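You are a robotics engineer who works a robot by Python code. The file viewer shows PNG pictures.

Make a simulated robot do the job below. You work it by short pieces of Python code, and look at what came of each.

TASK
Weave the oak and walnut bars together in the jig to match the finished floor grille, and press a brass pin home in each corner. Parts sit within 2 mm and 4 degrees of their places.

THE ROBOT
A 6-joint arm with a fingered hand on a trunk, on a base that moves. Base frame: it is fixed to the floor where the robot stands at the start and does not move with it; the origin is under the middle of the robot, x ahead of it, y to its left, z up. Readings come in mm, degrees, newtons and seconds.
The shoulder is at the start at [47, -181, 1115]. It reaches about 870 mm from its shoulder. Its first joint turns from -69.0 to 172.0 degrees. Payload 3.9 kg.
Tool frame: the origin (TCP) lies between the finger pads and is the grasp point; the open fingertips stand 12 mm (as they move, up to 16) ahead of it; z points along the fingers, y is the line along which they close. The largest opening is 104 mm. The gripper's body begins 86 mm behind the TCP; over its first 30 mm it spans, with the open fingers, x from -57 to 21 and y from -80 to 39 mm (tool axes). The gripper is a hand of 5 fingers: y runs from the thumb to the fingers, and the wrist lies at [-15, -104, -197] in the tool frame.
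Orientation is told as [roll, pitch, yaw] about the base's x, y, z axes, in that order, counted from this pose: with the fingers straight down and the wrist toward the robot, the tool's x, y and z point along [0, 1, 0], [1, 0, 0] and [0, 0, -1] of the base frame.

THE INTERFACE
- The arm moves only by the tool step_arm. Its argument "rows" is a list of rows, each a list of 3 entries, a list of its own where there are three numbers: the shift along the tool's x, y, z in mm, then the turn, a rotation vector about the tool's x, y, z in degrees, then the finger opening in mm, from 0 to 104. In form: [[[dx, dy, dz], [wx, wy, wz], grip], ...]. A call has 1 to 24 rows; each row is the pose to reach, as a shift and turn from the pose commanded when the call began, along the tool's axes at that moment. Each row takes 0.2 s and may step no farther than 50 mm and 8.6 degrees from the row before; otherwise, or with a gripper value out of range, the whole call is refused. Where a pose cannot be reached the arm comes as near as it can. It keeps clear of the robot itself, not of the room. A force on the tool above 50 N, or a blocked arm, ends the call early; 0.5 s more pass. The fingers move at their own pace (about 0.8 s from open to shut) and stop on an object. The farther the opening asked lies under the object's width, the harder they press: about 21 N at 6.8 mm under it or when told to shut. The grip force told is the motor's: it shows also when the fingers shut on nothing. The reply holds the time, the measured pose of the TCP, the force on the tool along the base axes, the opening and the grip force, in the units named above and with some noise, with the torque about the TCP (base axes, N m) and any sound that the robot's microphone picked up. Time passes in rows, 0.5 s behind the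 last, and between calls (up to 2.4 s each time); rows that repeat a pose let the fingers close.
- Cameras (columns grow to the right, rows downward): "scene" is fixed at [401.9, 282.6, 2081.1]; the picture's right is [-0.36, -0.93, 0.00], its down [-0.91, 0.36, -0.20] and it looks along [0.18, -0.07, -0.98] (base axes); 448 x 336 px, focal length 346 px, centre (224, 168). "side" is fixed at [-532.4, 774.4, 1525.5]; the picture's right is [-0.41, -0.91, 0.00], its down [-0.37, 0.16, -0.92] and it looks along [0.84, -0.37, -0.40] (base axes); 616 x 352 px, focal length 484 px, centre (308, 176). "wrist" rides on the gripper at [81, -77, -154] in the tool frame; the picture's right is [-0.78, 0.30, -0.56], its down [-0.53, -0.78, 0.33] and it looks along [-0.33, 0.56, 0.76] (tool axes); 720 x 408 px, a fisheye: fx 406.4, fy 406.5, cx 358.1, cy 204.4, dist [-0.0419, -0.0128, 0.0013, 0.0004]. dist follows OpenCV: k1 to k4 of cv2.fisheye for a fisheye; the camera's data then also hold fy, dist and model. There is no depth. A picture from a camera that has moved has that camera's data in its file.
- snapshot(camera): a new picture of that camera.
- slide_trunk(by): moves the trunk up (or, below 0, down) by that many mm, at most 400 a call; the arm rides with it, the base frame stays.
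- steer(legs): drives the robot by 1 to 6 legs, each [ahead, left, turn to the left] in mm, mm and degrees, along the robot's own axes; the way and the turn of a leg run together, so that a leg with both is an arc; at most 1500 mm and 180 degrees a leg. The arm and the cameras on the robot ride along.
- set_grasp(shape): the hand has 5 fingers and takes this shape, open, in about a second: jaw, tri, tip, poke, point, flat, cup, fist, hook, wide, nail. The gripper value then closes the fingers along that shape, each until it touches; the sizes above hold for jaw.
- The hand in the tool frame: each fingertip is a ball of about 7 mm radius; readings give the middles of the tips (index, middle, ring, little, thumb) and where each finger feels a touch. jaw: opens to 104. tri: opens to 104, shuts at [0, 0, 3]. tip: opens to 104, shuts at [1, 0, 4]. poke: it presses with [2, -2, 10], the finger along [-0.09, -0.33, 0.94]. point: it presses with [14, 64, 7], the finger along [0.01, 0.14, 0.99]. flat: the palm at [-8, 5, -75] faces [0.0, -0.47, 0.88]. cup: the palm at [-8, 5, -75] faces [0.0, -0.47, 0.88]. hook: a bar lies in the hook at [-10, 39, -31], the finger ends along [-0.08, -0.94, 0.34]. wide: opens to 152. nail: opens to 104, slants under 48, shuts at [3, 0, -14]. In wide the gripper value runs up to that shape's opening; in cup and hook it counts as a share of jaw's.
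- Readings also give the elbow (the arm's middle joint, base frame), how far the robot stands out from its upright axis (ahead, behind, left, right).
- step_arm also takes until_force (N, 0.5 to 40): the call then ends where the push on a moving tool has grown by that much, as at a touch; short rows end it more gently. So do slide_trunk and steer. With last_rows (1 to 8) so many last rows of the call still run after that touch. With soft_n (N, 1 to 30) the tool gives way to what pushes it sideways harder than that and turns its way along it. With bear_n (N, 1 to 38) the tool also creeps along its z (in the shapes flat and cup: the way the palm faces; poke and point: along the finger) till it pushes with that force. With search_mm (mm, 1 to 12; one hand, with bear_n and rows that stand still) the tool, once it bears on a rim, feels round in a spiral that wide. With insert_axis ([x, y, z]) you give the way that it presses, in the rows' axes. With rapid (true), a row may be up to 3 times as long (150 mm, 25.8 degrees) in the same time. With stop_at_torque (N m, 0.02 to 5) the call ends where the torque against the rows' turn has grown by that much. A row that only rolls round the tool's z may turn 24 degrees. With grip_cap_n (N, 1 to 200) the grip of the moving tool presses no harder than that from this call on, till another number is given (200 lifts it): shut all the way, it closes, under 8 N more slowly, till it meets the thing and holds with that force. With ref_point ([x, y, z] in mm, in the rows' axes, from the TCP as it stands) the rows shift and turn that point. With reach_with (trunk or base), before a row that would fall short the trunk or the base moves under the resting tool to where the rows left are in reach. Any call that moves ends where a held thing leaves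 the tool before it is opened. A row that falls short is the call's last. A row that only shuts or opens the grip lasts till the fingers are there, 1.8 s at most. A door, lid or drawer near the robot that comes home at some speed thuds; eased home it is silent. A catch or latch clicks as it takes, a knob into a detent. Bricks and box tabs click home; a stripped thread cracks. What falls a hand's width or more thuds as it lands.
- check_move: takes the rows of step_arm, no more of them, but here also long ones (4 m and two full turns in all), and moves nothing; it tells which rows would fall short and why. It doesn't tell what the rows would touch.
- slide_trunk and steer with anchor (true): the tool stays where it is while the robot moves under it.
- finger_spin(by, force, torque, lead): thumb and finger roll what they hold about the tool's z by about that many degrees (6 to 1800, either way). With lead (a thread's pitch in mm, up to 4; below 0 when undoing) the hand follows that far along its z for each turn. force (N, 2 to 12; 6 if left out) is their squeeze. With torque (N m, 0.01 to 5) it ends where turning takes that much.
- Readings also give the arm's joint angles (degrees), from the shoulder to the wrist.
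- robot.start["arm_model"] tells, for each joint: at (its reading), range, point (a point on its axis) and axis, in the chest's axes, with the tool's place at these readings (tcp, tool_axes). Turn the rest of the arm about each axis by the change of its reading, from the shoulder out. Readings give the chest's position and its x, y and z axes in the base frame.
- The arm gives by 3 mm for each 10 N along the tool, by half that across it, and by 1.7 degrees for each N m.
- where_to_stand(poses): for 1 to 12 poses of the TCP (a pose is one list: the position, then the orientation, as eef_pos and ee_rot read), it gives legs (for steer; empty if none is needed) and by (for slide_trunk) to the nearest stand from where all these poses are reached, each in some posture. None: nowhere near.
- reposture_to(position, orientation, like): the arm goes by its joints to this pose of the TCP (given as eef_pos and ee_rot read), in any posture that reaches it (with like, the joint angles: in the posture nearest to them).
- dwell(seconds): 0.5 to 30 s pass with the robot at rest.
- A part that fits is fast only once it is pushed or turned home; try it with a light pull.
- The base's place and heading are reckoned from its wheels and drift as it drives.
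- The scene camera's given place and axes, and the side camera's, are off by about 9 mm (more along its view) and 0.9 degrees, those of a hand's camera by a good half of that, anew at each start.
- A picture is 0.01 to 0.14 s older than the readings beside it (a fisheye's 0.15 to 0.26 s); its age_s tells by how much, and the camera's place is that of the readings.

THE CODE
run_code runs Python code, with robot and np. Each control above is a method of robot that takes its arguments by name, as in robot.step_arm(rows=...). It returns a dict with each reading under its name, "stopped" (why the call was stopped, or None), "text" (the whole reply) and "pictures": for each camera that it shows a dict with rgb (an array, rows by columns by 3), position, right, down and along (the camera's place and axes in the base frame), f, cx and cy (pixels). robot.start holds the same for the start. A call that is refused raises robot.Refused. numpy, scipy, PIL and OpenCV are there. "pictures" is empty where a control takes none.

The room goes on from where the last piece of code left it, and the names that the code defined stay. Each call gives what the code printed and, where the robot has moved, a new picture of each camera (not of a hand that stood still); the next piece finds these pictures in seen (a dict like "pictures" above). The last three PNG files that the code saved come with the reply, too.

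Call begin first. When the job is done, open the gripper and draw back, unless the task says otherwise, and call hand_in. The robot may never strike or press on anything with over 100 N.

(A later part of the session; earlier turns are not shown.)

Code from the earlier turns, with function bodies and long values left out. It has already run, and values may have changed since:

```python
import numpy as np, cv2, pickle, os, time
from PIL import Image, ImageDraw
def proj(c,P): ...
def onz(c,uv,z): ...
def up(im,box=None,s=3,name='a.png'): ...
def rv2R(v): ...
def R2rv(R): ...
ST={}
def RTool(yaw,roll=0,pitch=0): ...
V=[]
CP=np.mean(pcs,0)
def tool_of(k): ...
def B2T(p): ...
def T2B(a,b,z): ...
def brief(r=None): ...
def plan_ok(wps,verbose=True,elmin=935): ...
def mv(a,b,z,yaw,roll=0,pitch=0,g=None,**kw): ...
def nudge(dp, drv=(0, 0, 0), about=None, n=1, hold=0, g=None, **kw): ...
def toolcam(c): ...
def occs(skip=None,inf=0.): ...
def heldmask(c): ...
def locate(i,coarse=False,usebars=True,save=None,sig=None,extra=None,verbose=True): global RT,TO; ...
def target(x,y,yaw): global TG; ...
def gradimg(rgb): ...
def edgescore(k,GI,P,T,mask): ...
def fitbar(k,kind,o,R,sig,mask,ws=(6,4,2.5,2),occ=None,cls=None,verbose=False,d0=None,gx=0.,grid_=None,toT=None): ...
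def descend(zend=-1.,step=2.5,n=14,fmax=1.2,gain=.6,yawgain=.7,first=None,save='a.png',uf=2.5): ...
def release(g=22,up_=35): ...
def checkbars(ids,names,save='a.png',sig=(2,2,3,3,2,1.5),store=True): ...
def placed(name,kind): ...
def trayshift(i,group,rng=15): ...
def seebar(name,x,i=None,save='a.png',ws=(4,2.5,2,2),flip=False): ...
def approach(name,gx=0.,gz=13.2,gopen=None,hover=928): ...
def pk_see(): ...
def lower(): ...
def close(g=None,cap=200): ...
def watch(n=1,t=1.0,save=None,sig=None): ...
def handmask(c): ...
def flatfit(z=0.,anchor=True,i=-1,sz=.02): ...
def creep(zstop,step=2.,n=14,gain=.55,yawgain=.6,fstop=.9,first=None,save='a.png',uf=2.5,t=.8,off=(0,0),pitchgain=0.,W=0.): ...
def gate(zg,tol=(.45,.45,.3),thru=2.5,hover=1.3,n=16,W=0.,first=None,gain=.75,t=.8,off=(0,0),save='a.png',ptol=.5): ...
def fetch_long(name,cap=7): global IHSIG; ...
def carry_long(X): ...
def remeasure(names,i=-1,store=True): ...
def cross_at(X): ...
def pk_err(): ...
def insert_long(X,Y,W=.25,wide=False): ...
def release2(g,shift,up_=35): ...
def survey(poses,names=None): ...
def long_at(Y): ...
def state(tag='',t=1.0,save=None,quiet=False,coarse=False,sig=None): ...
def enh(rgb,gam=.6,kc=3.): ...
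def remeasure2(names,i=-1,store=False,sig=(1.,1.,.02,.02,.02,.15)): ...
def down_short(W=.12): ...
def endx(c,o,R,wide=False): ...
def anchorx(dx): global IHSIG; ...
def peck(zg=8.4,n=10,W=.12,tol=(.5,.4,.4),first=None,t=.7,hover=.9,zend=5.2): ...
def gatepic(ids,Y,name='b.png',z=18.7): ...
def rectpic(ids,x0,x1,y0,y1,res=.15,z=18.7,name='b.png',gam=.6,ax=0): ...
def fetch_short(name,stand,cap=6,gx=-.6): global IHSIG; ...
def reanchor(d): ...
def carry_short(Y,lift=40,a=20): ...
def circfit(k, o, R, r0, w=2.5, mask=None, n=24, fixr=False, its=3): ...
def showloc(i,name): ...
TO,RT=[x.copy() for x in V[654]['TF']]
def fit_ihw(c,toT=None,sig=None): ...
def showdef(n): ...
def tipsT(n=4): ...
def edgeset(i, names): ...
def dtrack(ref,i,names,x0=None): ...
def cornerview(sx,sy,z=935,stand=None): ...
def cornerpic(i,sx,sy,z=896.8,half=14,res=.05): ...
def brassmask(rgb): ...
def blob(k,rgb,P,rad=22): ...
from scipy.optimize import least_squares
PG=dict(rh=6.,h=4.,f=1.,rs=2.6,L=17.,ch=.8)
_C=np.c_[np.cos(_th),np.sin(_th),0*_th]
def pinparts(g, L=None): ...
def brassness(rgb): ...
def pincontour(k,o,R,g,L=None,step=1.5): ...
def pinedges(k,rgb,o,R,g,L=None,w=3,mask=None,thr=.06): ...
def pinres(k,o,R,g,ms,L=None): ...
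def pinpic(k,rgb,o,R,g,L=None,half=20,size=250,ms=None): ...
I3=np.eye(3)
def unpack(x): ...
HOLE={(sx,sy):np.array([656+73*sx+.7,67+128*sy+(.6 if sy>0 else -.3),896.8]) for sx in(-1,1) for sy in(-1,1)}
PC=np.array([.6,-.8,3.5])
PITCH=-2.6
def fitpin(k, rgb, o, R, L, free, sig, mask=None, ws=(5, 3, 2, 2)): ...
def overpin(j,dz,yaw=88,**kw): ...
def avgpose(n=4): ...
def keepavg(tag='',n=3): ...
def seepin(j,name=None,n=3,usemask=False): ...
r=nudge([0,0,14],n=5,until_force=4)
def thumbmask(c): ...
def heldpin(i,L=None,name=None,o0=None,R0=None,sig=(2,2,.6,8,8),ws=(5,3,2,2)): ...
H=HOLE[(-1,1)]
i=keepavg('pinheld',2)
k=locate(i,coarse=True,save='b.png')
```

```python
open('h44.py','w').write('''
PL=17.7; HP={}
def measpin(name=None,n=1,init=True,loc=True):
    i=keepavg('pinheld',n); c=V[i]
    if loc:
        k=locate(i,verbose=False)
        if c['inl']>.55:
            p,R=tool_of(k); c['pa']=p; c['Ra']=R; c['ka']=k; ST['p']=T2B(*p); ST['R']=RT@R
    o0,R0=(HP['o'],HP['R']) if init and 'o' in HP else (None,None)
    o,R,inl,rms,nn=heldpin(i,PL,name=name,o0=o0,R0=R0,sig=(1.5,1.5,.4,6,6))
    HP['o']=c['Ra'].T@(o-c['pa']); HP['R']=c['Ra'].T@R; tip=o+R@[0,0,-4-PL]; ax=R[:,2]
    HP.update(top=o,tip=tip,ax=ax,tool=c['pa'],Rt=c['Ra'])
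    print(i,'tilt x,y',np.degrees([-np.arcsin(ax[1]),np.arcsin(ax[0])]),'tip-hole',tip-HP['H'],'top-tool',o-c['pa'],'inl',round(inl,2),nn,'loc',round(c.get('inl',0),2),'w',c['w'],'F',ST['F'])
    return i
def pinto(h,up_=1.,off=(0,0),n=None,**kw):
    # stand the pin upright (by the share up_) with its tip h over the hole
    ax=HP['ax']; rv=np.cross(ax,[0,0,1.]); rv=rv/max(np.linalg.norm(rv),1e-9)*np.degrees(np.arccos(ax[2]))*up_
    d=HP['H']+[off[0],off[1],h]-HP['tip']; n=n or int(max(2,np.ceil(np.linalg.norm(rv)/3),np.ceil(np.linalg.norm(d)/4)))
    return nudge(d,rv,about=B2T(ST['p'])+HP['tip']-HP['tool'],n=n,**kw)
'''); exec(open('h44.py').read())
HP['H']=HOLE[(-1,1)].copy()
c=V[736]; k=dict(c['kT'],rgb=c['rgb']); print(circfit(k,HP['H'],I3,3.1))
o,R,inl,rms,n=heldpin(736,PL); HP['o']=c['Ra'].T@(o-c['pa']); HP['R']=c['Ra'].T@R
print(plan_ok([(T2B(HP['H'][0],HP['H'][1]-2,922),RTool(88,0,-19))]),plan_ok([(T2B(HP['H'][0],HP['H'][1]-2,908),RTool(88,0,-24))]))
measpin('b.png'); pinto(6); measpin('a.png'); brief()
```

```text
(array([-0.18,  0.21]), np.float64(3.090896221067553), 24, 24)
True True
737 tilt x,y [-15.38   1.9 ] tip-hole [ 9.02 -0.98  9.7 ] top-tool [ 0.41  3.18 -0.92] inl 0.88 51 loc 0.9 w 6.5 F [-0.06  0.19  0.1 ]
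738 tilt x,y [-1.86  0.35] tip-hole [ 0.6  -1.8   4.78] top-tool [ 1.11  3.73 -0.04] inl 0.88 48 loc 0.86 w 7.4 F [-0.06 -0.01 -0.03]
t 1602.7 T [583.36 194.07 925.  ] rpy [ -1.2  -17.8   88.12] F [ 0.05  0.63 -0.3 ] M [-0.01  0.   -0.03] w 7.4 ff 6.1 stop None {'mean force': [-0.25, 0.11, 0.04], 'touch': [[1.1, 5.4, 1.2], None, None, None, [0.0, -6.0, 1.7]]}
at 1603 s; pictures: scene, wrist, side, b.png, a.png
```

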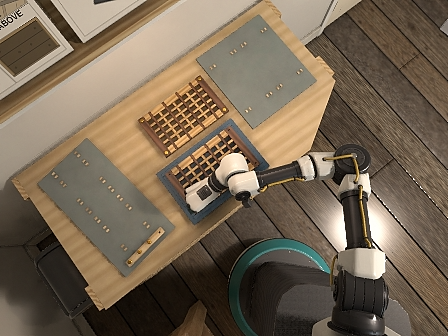

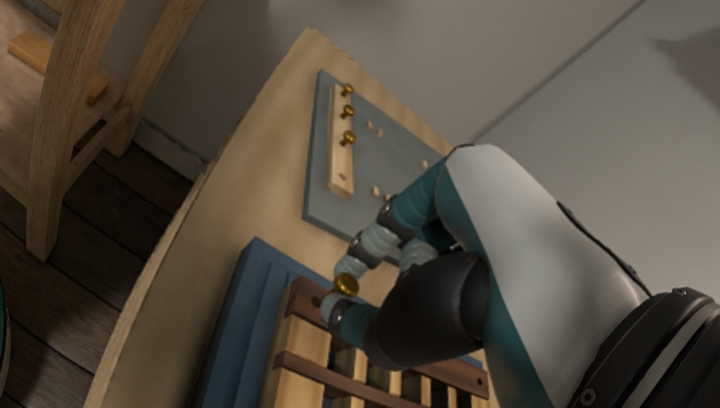

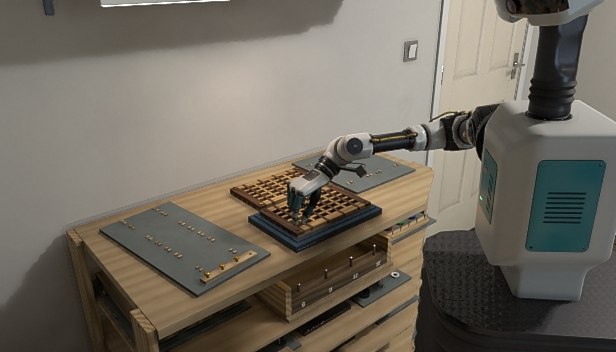

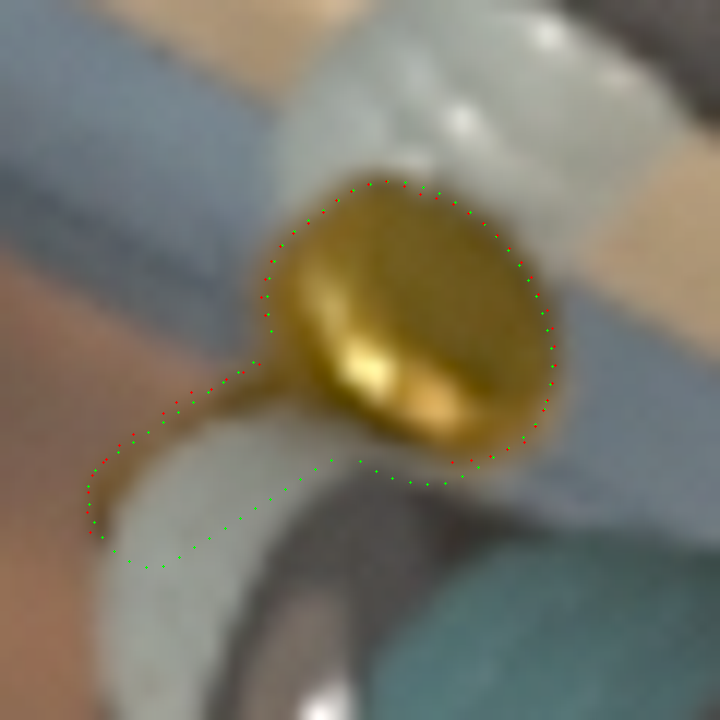

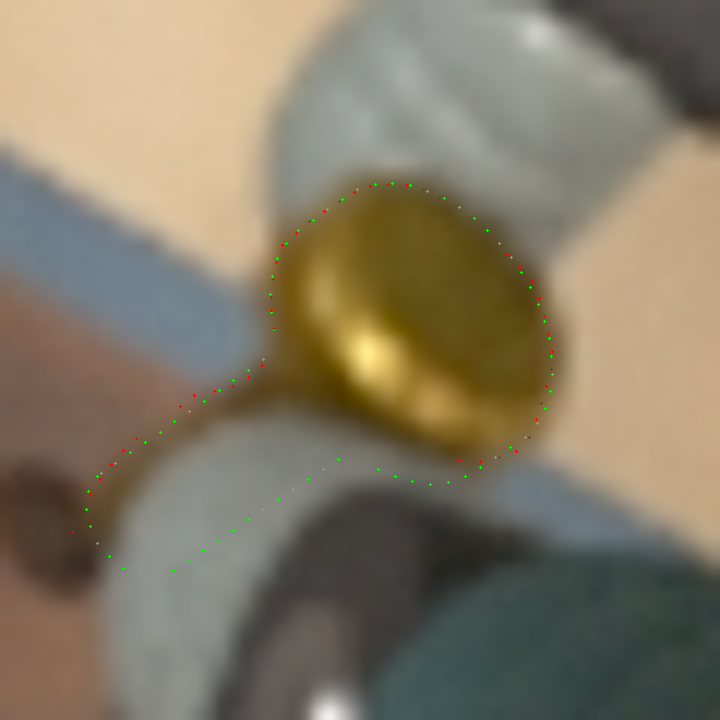

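```python
HP['H']=HP['H']+[-.15,.15,0]
pinto(2.5,up_=.6,hold=1); measpin('b.png')
d=HP['H']-HP['tip']; 
if np.hypot(d[0],d[1])>.7: nudge([d[0],d[1],0],hold=1); measpin('b.png')
r=nudge([0,0,-(HP['tip'][2]-HP['H'][2])-5],n=12,until_force=1.8); brief(r); measpin('a.png'); brief()
```

```text
739 tilt x,y [-1.84  0.02] tip-hole [0.15 0.45 1.37] top-tool [ 1.16  3.91 -0.03] inl 0.88 50 loc 0.89 w 7.4 F [ 0.09 -0.21 -0.23]
t 1607.5 T [583.14 195.2  914.4 ] rpy [ -1.5  -19.1   87.99] F [0.34 0.29 0.5 ] M [0.01 0.01 0.03] w 7.4 ff 6.1 stop None {'touch': [[1.1, 5.6, 2.3], None, None, None, [1.1, -6.5, 1.4]]}
740 tilt x,y [0.99 0.5 ] tip-hole [ 0.21  0.95 -3.8 ] top-tool [ 1.1   3.54 -0.15] inl 0.92 51 loc 0.86 w 7.4 F [ 0.13 -0.05 -0.03]
t 1608.5 T [584.57 195.11 914.4 ] rpy [ -1.3  -19.    88.13] F [ 0.31 -0.56  0.2 ] M [-0.02 -0.05 -0.01] w 7.4 ff 5.9 stop None {'mean force': [-0.25, -0.62, 0.09], 'touch': [[0.6, 5.0, 2.2], None, None, None, [0.9, -6.1, 1.2]]}
at 1609 s; pictures: scene, wrist, side, b.png, a.png
```

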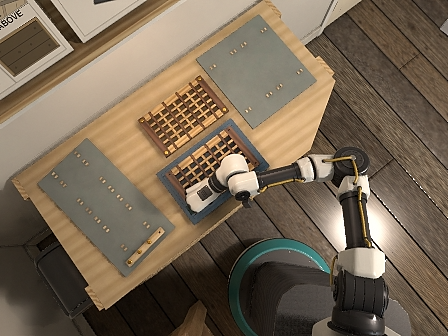

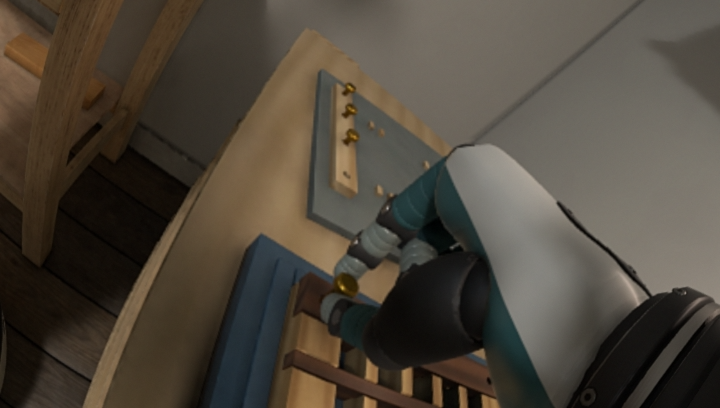

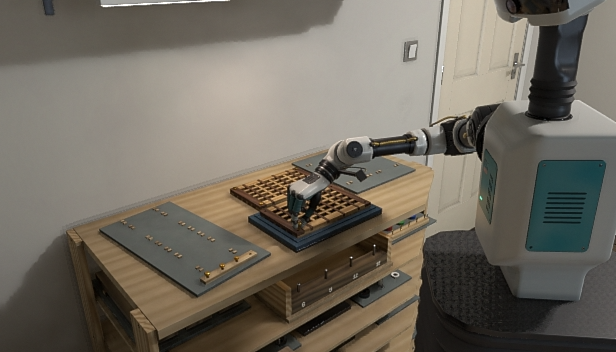

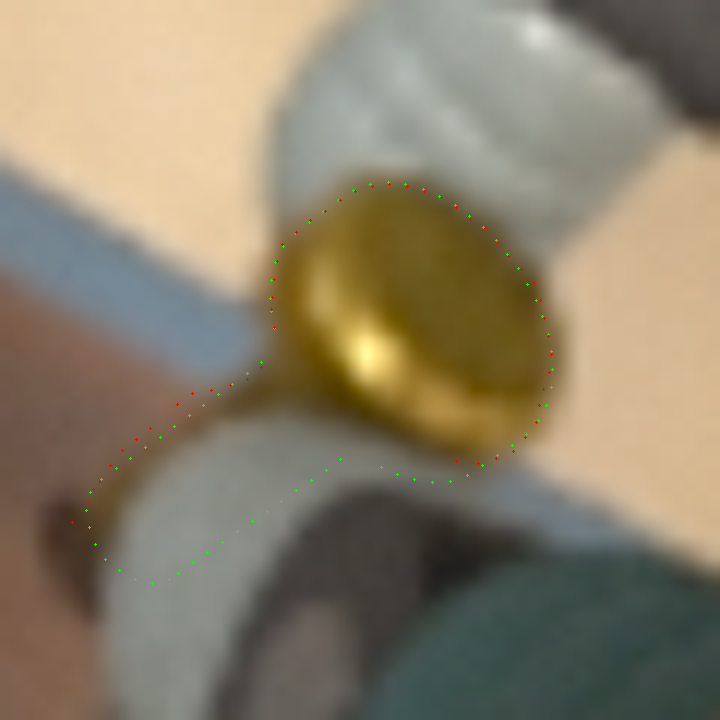

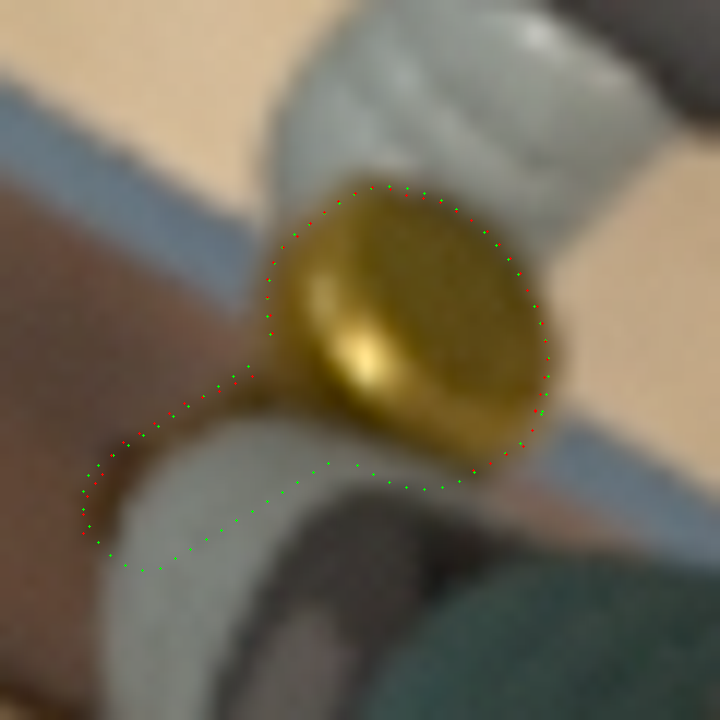

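```python
r=nudge([0,0,-7],n=12,until_force=2.0); brief(r); measpin('a.png'); brief(); print(ST['r']['fingertips'],[B2T(ST['p']+ST['R']@np.array(t)) for t in ST['r']['fingertips']])
```

```text
t 1609.9 T [583.54 194.46 914.  ] rpy [ -1.4  -19.    88.13] F [-0.31 -0.74  1.2 ] M [ 0.    0.01 -0.02] w 7.4 ff 5.2 stop stopped in row 4: the force on the tool changed by as much as was asked; the commanded pose now lies on the row's line, as far along as the tool got {'touch': [[1.5, 5.5, 2.9], None, None, None, [1.7, -5.7, 2.0]], 'stopped in row 4': "the force on the tool changed by as much as was asked; the commanded pose now lies on the row's line, as far along as the tool got"}
741 tilt x,y [ 2.47 -0.47] tip-hole [ 0.9   2.55 -5.31] top-tool [ 1.46  3.97 -0.02] inl 0.96 50 loc 0.81 w 7.4 F [-0.09 -0.32  1.46]
t 1611.0 T [581.89 194.14 914.  ] rpy [ -1.4  -19.    88.09] F [-0.26 -0.11  1.3 ] M [ 0.03 -0.01  0.02] w 7.4 ff 6.7 stop None {'mean force': [0.02, -0.94, 1.44], 'touch': [[0.4, 5.4, 1.0], None, None, None, [0.9, -6.1, 2.7]]}
[[2.0, 8.0, 4.3], [-8.9, -2.1, -59.0], [-26.1, -4.0, -66.2], [-36.7, -5.0, -71.3], [1.4, -11.6, 2.1]] [array([581.24, 202.43, 911.69]), array([589.45, 171.77, 968.44]), array([606.3 , 166.88, 975.03]), array([616.67, 163.8 , 979.77]), array([581.1 , 183.18, 907.37])]
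at 1611 s; pictures: scene, wrist, side, a.png
```

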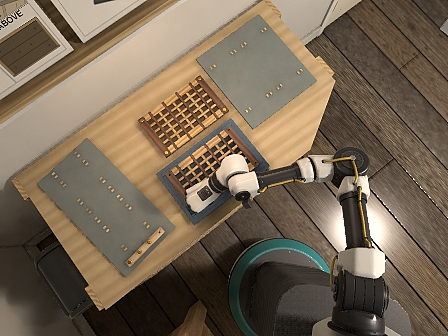

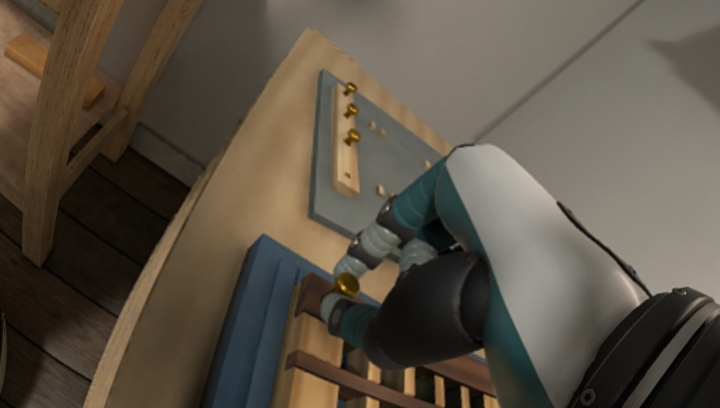

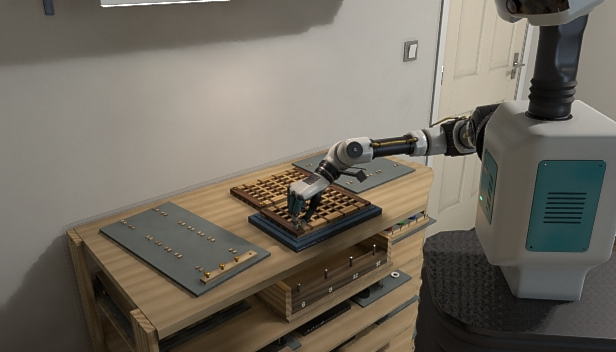

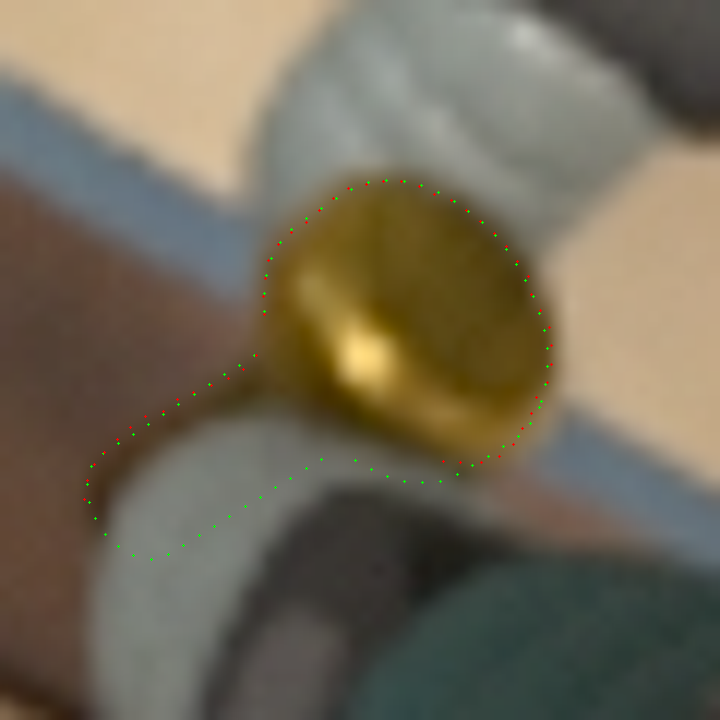

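```python
r=nudge([-.3,-1.2,0],n=2,hold=1); measpin('b.png'); r=nudge([0,0,-4],n=8,until_force=2.5); brief(r); measpin('a.png'); brief()
```

```text
742 tilt x,y [ 4.3  -0.45] tip-hole [ 1.35  2.54 -4.56] top-tool [1.41 3.69 0.09] inl 0.96 50 loc 0.82 w 7.4 F [-0.33  0.12 -0.19]
t 1615.1 T [583.11 195.42 913.3 ] rpy [ -1.4  -19.1   88.28] F [-0.1  0.8  0.9] M [0.01 0.01 0.01] w 5.9 ff 4.2 stop stopped in row 6: the force on the tool changed by as much as was asked; the commanded pose now lies on the row's line, as far along as the tool got {'touch': [[2.4, 4.2, -1.4], None, None, None, [2.8, -6.5, 2.4]], 'stopped in row 6': "the force on the tool changed by as much as was asked; the commanded pose now lies on the row's line, as far along as the tool got"}
743 tilt x,y [12.91  4.63] tip-hole [ 2.46  7.21 -5.02] top-tool [4.7  6.72 0.82] inl 0.77 56 loc 0.81 w 5.8 F [ 0.07 -0.34  1.25]
t 1616.1 T [582.56 195.08 913.3 ] rpy [ -1.4  -19.1   88.24] F [-0.09  0.04  0.4 ] M [ 0.01 -0.01 -0.02] w 5.8 ff 4.1 stop None {'mean force': [-0.32, 0.36, 1.15], 'touch': [[2.8, 3.9, -0.5], None, None, None, [1.5, -6.6, 1.8]]}
at 1616 s; pictures: scene, wrist, side, b.png, a.png
```

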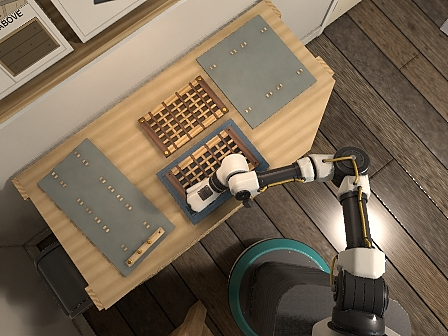

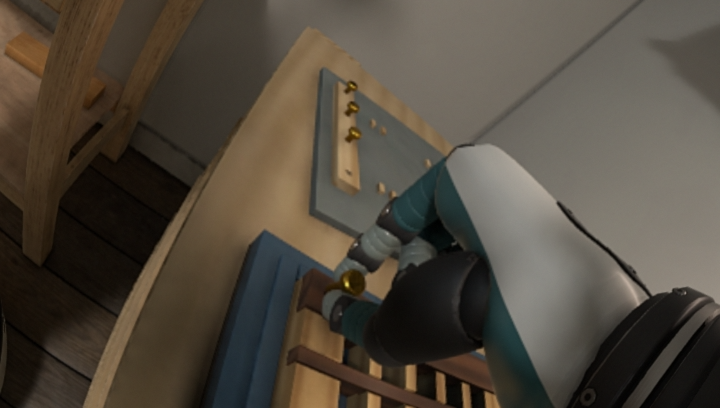

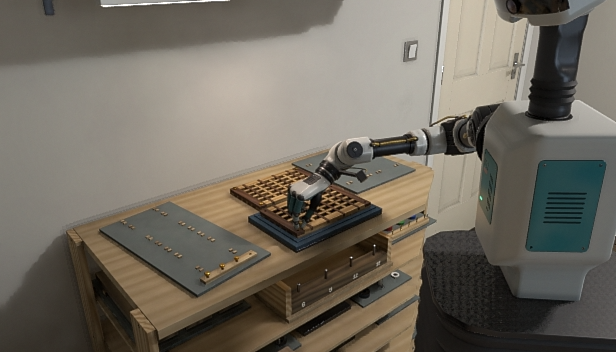

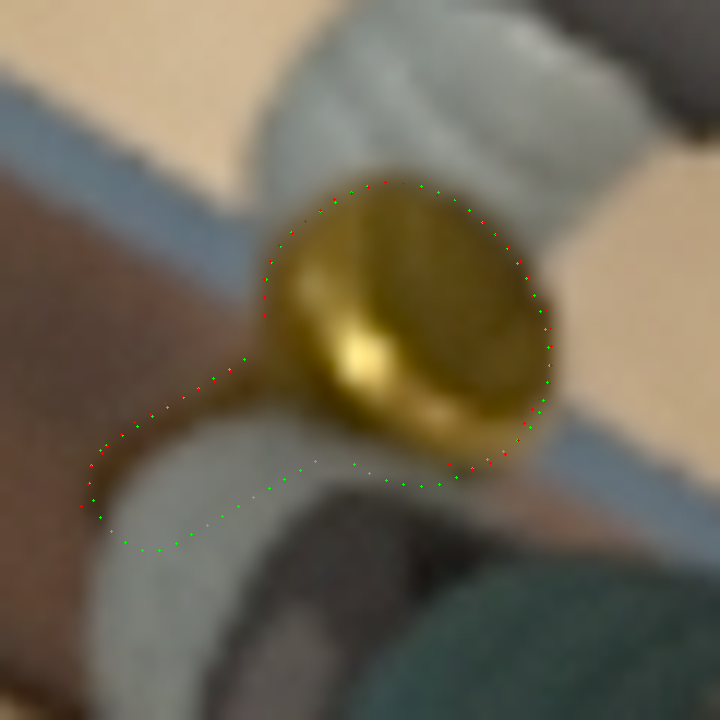

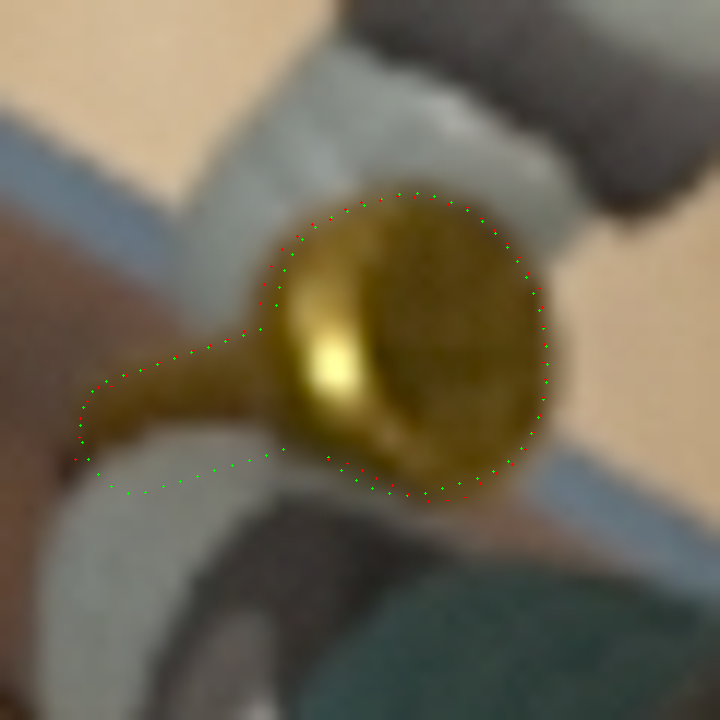

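```python
def crop(i,box=(300,258,372,322),s=7,circ=True,g=.55,mx=150.):
    c=V[i]; im=Image.fromarray((np.clip(c['rgb']/mx,0,1)**g*255).astype('u1')).crop(box).resize(((box[2]-box[0])*s,(box[3]-box[1])*s),Image.BICUBIC); dr=ImageDraw.Draw(im)
    if circ and 'kT' in c:
        for u in (proj(c['kT'],HP['H']+3.1*_C[::2])+.5-box[:2])*s: dr.ellipse([u[0]-1,u[1]-1,u[0]+1,u[1]+1],fill=(0,255,0))
    dr.text((5,5),str(i),fill=(255,0,0)); return im
I=Image.new('RGB',(504*3,448*3))
for j,i in enumerate(range(735,744)): I.paste(crop(i),(504*(j%3),448*(j//3)))
I.save('a.png')
for i in range(736,744): print(i,V[i]['pa'],V[i]['kT']['position'],V[i]['tips'][0],V[i]['tips'][4])
```

```text
736 [590.61 199.36 928.6 ] [ 508.39  118.48 1084.88] [2.2, 9.3, 4.1] [0.1, -11.6, 2.9]
737 [593.03 197.19 928.34] [ 508.43  118.44 1084.8 ] [2.2, 9.3, 4.1] [1.1, -10.2, 2.3]
738 [583.32 190.77 923.3 ] [ 494.     73.73 1050.44] [2.2, 9.3, 4.1] [1.6, -11.2, 2.3]
739 [582.56 192.99 919.89] [ 492.8    73.29 1044.21] [2.2, 9.3, 4.1] [1.6, -11.2, 2.3]
740 [582.85 192.79 914.85] [ 492.99   73.3  1039.3 ] [2.0, 8.0, 4.3] [0.4, -10.8, 3.2]
741 [582.81 193.39 913.18] [ 492.62   74.04 1037.53] [2.0, 8.0, 4.3] [1.4, -11.6, 2.1]
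742 [583.32 192.97 913.79] [ 493.71   73.18 1038.12] [2.0, 8.0, 4.3] [1.4, -11.6, 2.1]
743 [583.07 191.4  912.03] [ 493.35   71.75 1036.43] [1.6, 8.4, 4.0] [1.7, -10.5, 1.4]
at 1616 s; pictures: a.png
```

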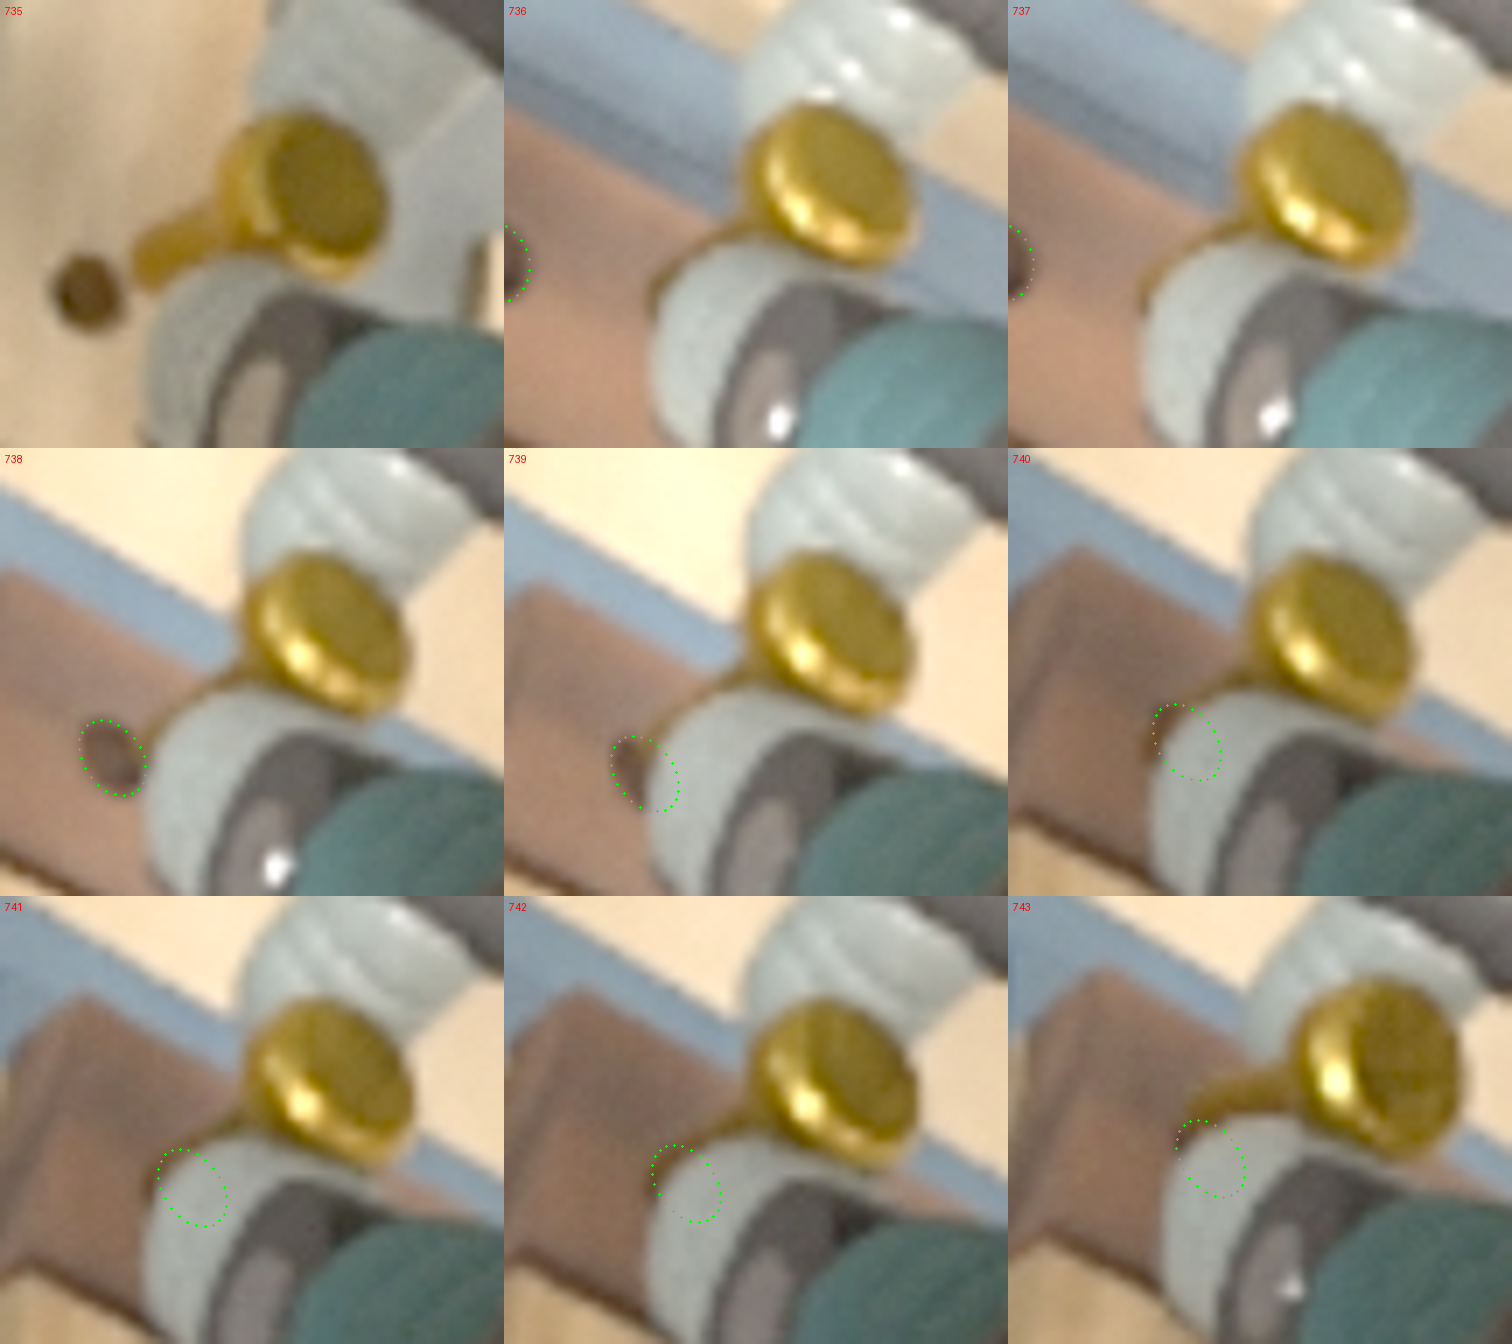

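```python
def balls(i,box=(300,248,372,332),s=7):
    c=V[i]; im=crop(i,box,s,circ=False); dr=ImageDraw.Draw(im); k=toolcam(c)
    for t in (c['tips'][0],c['tips'][4]):
        t=np.array(t); v=t-CP; v/=np.linalg.norm(v); a=np.cross(v,[0,0,1.]); a/=np.linalg.norm(a); b=np.cross(v,a)
        for u in (proj(k,t+7*(np.outer(_C[:,0],a)+np.outer(_C[:,1],b)))+.5-box[:2])*s: dr.ellipse([u[0]-1,u[1]-1,u[0]+1,u[1]+1],fill=(255,0,0))
    return im
I=Image.new('RGB',(504*3,588*2))
for j,i in enumerate([733,734,735,736,741,743]): I.paste(balls(i),(504*(j%3),588*(j//3)))
I.save('a.png')
for i in (741,742,743):
    c=V[i]; k=c['kT']; o,R,inl,rms,n=heldpin(i,PL,o0=HP['o'] if i==743 else c['Ra'].T@np.array([1.4,3.9,0]),R0=HP['R'] if i==743 else c['Ra'].T)
    tip=o+R@[0,0,-4-PL]; ts=onz(k,proj(k,tip),896.8+.3); print(i,'tip on surface',ts-HP['H'])
    for zt in (913,915,917,919):
        top=onz(k,proj(k,o),zt); v=top-ts; print('   top z',zt,'top-mid of balls',top-(c['pa']+c['Ra']@np.mean([c['tips'][0],c['tips'][4]],0)),'len',round(np.linalg.norm(v),1),'tilt',np.degrees([-np.arctan2(v[1],v[2]),np.arctan2(v[0],v[2])]))
```

```text
741 tip on surface [-2.65 -2.26  0.3 ]
   top z 913 top-mid of balls [3.23 4.72 3.47] len 16.8 tilt [-14.27  12.39]
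   top z 915 top-mid of balls [1.76 2.74 5.47] len 18.1 tilt [-6.56  6.44]
   top z 917 top-mid of balls [0.28 0.76 7.47] len 19.9 tilt [-0.22  1.57]
   top z 919 top-mid of balls [-1.19 -1.23  9.47] len 22.0 tilt [ 4.98 -2.43]
742 tip on surface [-1.69 -1.89  0.3 ]
   top z 913 top-mid of balls [3.7  5.22 2.86] len 16.7 tilt [-13.29  12.5 ]
   top z 915 top-mid of balls [2.23 3.24 4.86] len 18.1 tilt [-5.63  6.56]
   top z 917 top-mid of balls [0.77 1.25 6.86] len 19.9 tilt [0.64 1.71]
   top z 919 top-mid of balls [-0.7  -0.74  8.86] len 22.0 tilt [ 5.77 -2.28]
743 tip on surface [-0.85  2.52  0.3 ]
   top z 913 top-mid of balls [6.14 6.58 3.9 ] len 16.6 tilt [ 1.19 17.18]
   top z 915 top-mid of balls [4.61 4.54 5.9 ] len 18.4 tilt [ 7.55 10.72]
   top z 917 top-mid of balls [3.08 2.49 7.9 ] len 20.5 tilt [12.52  5.34]
   top z 919 top-mid of balls [1.56 0.45 9.9 ] len 22.8 tilt [16.44  0.87]
at 1616 s; pictures: a.png
```

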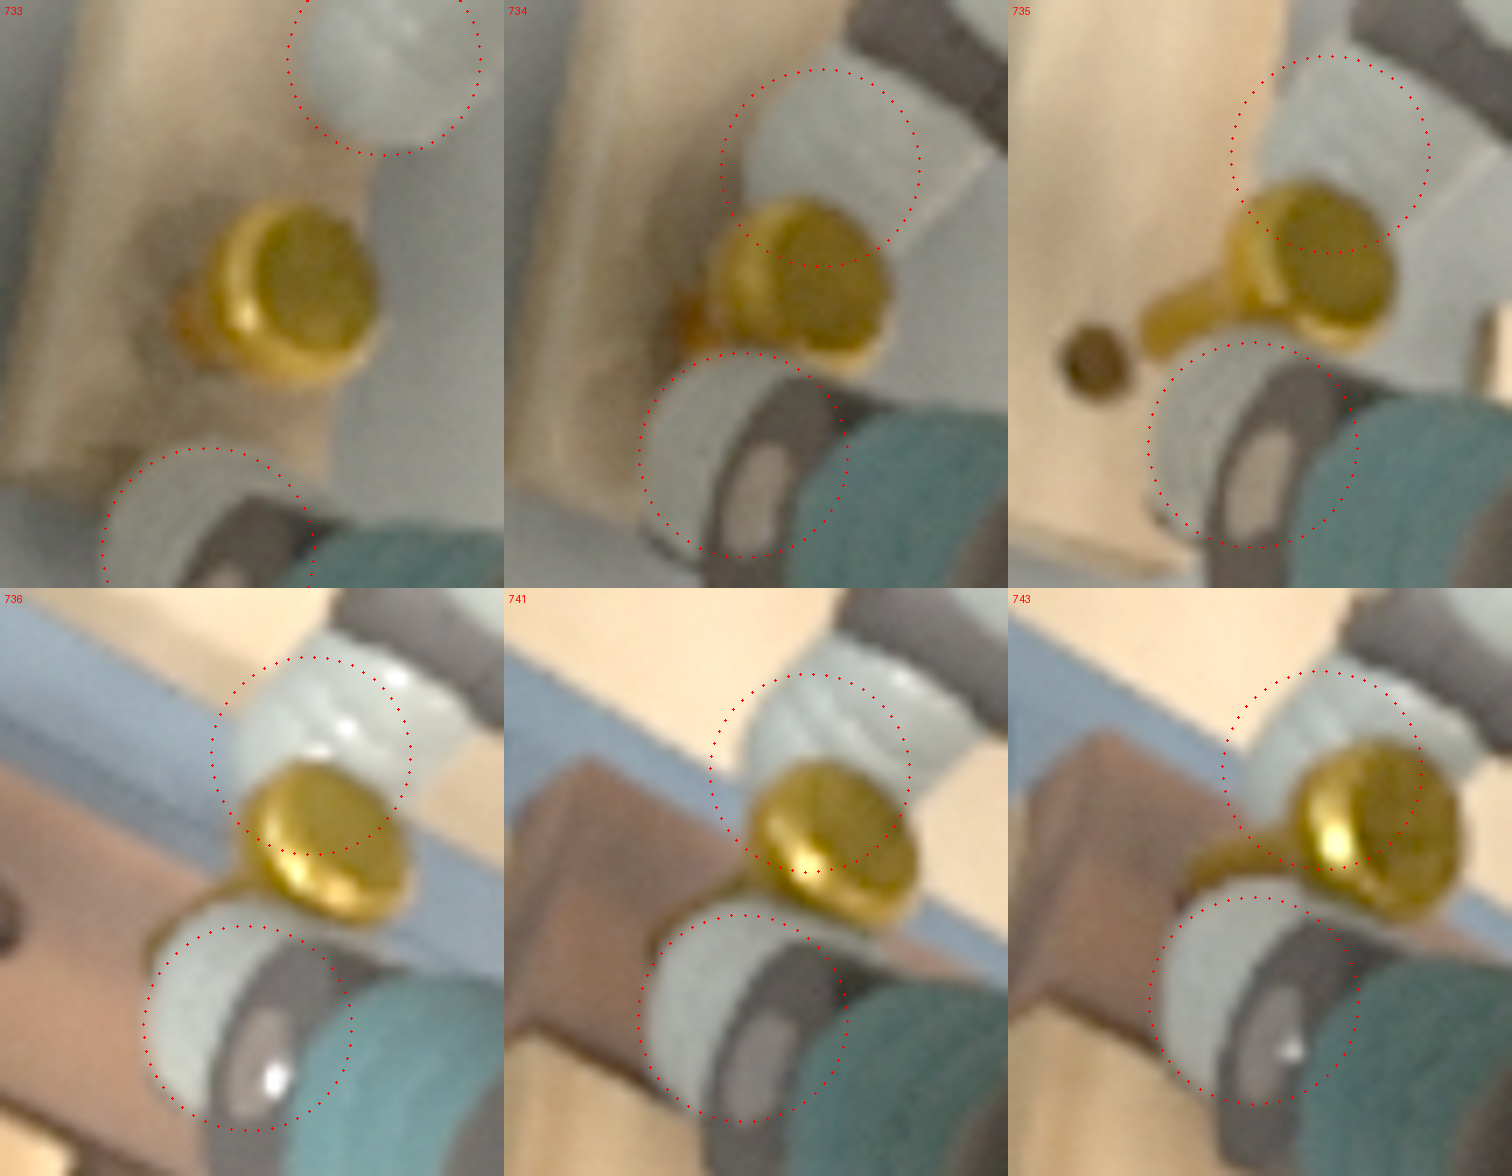

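```python
open('h45.py','w').write('''
def pinparts(g,L=None):
    L=g['L'] if L is None else L; f=g['f']
    hd=[_C*(g['rh']-f+f*np.sin(a))+[0,0,-f+f*np.cos(a)] for a in np.radians([0,22,45,68,90])]+[_C*(g['rh']-.4)+[0,0,-g['h']],_C*g['rh']+[0,0,-g['h']+.4]]
    sh=[_C*g['rs']+[0,0,-g['h']],_C*g['rs']+[0,0,-g['h']-L+g['cl']],_C*g['rt']+[0,0,-g['h']-L]]
    return np.concatenate(hd),np.concatenate(sh)
def fitheld(c,o,R,L,prior,ws=(4,3,2,2),mask=None):
    k=c['ka']; d=np.zeros(5); mask=thumbmask(c) if mask is None else mask
    def pose(d): return o+d[:3],rv2R(np.radians([d[3],d[4],0]))@R
    for w in ws:
        ms=pinedges(k,c['rgb'],*pose(d),PG,L,w=w,mask=mask)
        def f(x):
            r=pinres(k,*pose(x),PG,ms,L)/(.45 if w<4 else 1.)
            return np.r_[np.sign(r)*np.sqrt(2*np.log1p(r*r/2)),x/[5,5,5,10,10],prior(*pose(x))]
        d=least_squares(f,d,max_nfev=15).x
    r=pinres(k,*pose(d),PG,ms,L); return pose(d)+(ms,np.mean(np.abs(r)<.6),np.sqrt(np.mean(np.minimum(r*r,1))))
'''); exec(open('h45.py').read())
PG.update(rs=2.7,rt=1.8,cl=4.,f=1.2,rh=6.2,h=4.)
I=Image.new('RGB',(1500,1000))
for a,(i,dz) in enumerate([(735,2.),(737,3),(743,None)]):
    c=V[i]; o,R,inl,rms,n=heldpin(i,17.7,o0=HP['o'] if i==743 else None,R0=HP['R'] if i==743 else c['Ra'].T@rv2R(np.radians([-16 if i==737 else -3,0,0])))
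    for b,L in enumerate((14,16,18)):
        pr=(lambda o,R:[((o+R@[0,0,-4-L])[2]-896.9)/.2]) if dz is None else (lambda o,R:[(o[2]-c['pa'][2]-dz)/.3])
        v=c['ka']['position']-o; v/=np.linalg.norm(v)
        o2,R2,ms,inl,rms=fitheld(c,o+v*4,R,L,pr); ax=R2[:,2]
        print(i,L,'top-tool',o2-c['pa'],'tilt',np.degrees([-np.arcsin(ax[1]),np.arcsin(ax[0])]),'tip-hole',o2+R2@[0,0,-4-L]-HP['H'],round(inl,2),round(rms,3))
        if b<2: I.paste(pinpic(c['ka'],c['rgb'],o2,R2,PG,L,half=27,size=500,ms=ms),(500*a,500*b))
I.save('a.png')
```

```text
735 14 top-tool [-1.73  0.45  2.03] tilt [-9.16  6.63] tip-hole [ 10.86 142.62  -4.97] 0.87 0.423
735 16 top-tool [-1.83  0.24  1.88] tilt [-4.68  2.47] tip-hole [ 11.98 143.65  -7.38] 0.91 0.365
735 18 top-tool [-2.07 -0.03  1.85] tilt [-1.01 -1.1 ] tip-hole [ 13.02 144.62  -9.49] 0.87 0.409
737 14 top-tool [-2.23  0.17  2.93] tilt [-41.66  19.98] tip-hole [  1.1  -10.35  22.51] 0.55 0.631
737 16 top-tool [-2.11 -0.32  2.97] tilt [-37.4   21.01] tip-hole [  0.2  -11.02  20.33] 0.62 0.585
737 18 top-tool [-2.08 -0.19  2.96] tilt [-38.12  21.05] tip-hole [ -0.5  -12.33  19.1 ] 0.65 0.588
743 14 top-tool [3.74 5.4  1.33] tilt [23.75 -3.11] tip-hole [4.23 8.29 0.11] 0.74 0.54
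743 16 top-tool [2.46 3.42 4.34] tilt [10.23  8.25] tip-hole [-0.89  2.62  0.1 ] 0.82 0.482
743 18 top-tool [0.65 1.11 5.96] tilt [15.26  2.82] tip-hole [-0.92  2.54 -0.  ] 0.94 0.37
at 1616 s; pictures: a.png
```

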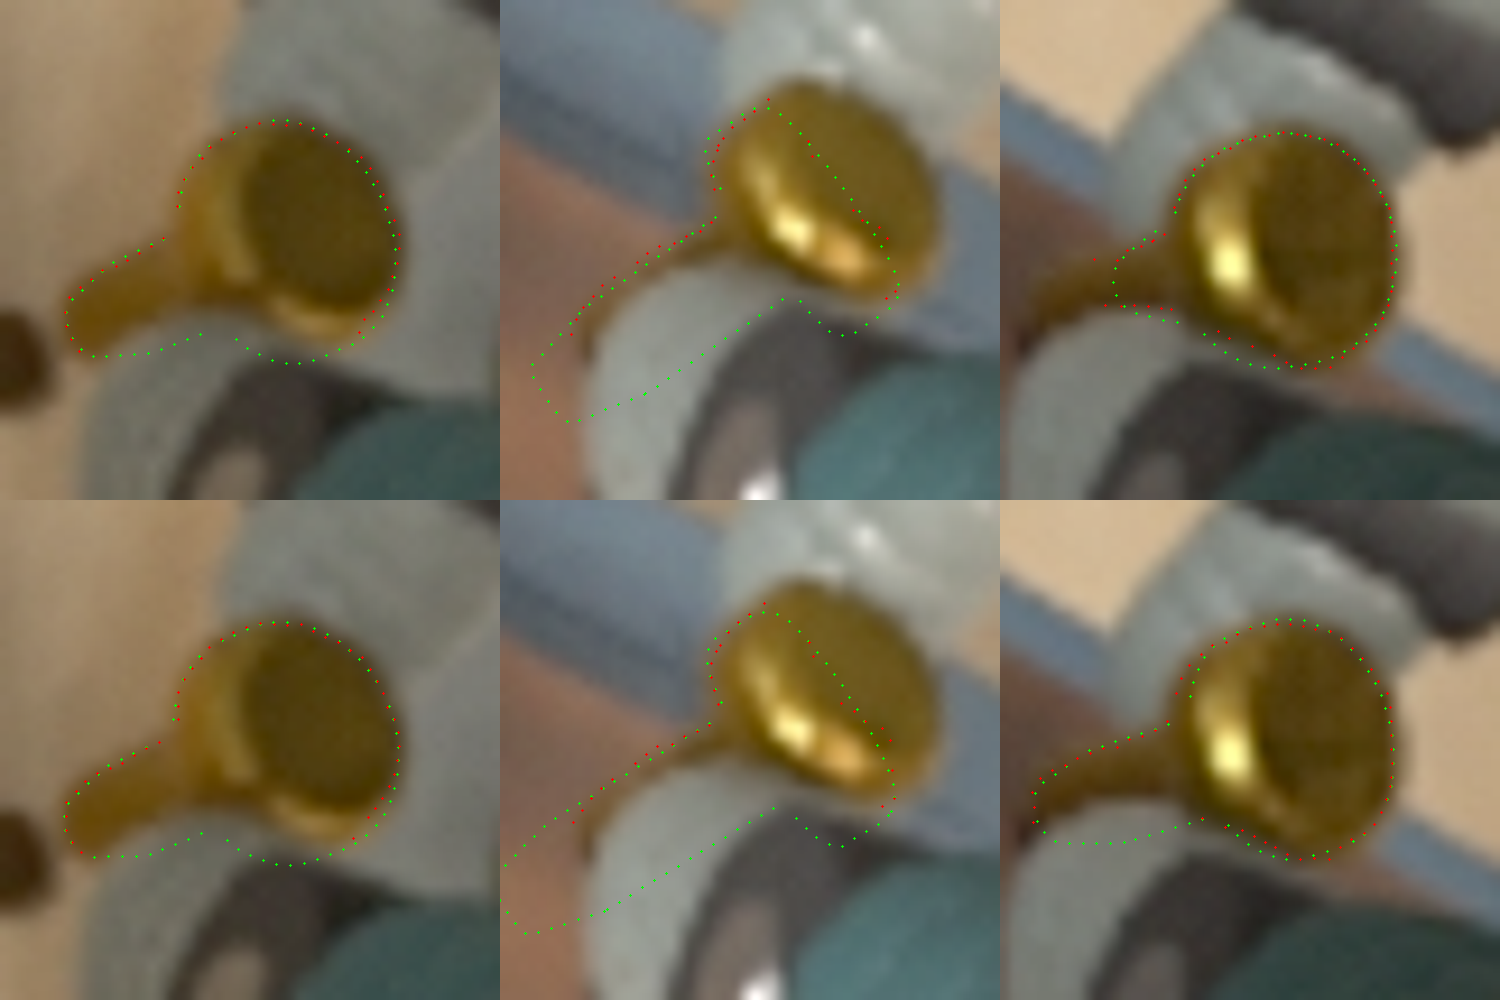

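```python
open('h46.py','w').write('''
PL=17.2
def measpin(name=None,n=1,sz=.4,onsurf=False):
    i=keepavg('pinheld',n); c=V[i]
    k=locate(i,verbose=False)
    if c['inl']>.55:
        p,R=tool_of(k); c['pa']=p; c['Ra']=R; c['ka']=k; ST['p']=T2B(*p); ST['R']=RT@R
    fit_in(i,name,sz,onsurf); return i
def fit_in(i,name=None,sz=.4,onsurf=False):
    c=V[i]; o0=c['pa']+c['Ra']@HP['o']; R0=c['Ra']@HP['R']; z0=HP['o'][2]
    pr=(lambda o,R:[((o+R@[0,0,-4-PL])[2]-896.85)/.2]) if onsurf else (lambda o,R:[((c['Ra'].T@(o-c['pa']))[2]-z0)/sz/.3])
    o,R,ms,inl,rms=fitheld(c,o0,R0,PL,pr)
    HP['o']=c['Ra'].T@(o-c['pa']); HP['R']=c['Ra'].T@R; tip=o+R@[0,0,-4-PL]; ax=R[:,2]
    HP.update(top=o,tip=tip,ax=ax,tool=c['pa'],Rt=c['Ra'])
    print(i,'tilt x,y',np.degrees([-np.arcsin(ax[1]),np.arcsin(ax[0])]),'tip-hole',tip-HP['H'],'top in tool',HP['o'],'inl',round(inl,2),len(ms[0]),'loc',round(c.get('inl',0),2),'w',c['w'],'F',ST['F'])
    if name:
        im=pinpic(c['ka'],c['rgb'],o,R,PG,PL,half=30,size=600,ms=ms); x,y=np.round(proj(c['ka'],o+R@[0,0,-5])).astype(int); dr=ImageDraw.Draw(im)
        for u in (proj(c['ka'],HP['H']+3.1*_C[::2])+.5-[x-30,y-30])*10: dr.ellipse([u[0]-1,u[1]-1,u[0]+1,u[1]+1],fill=(0,255,255))
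        im.save(name)
'''); exec(open('h46.py').read())
c=V[743]; HP['o']=c['Ra'].T@(o2-c['pa']); HP['R']=c['Ra'].T@R2; fit_in(743,onsurf=True)
r=nudge([0,0,3.5],n=2,hold=1,grip_cap_n=4.5); measpin('b.png'); pinto(3.5,hold=1); measpin('a.png'); brief()
```

```text
743 tilt x,y [13.93  4.31] tip-hole [-0.78  2.72  0.02] top in tool [-1.33  3.64 -4.32] inl 0.85 54 loc 0.81 w 5.8 F [ 0.07 -0.34  1.25]
744 tilt x,y [14.25  2.85] tip-hole [-0.12  2.69  2.83] top in tool [-1.12  2.86 -4.31] inl 0.91 55 loc 0.84 w 5.5 F [-0.3   0.31  0.03]
745 tilt x,y [-0.88  1.85] tip-hole [-0.53  0.74  3.44] top in tool [-1.29  3.04 -4.3 ] inl 0.83 60 loc 0.81 w 5.5 F [ 0.21 -0.12 -0.35]
t 1620.6 T [582.41 194.95 918.  ] rpy [-4.7 -5.2 88.7] F [ 0.45  0.03 -0.6 ] M [0.02 0.   0.  ] w 5.5 ff 3.0 stop None {'mean force': [-0.29, 0.24, -0.21], 'touch': [[2.1, 3.7, -1.4], None, None, None, [0.6, -6.2, -1.3]]}
at 1621 s; pictures: scene, wrist, side, b.png, a.png
```

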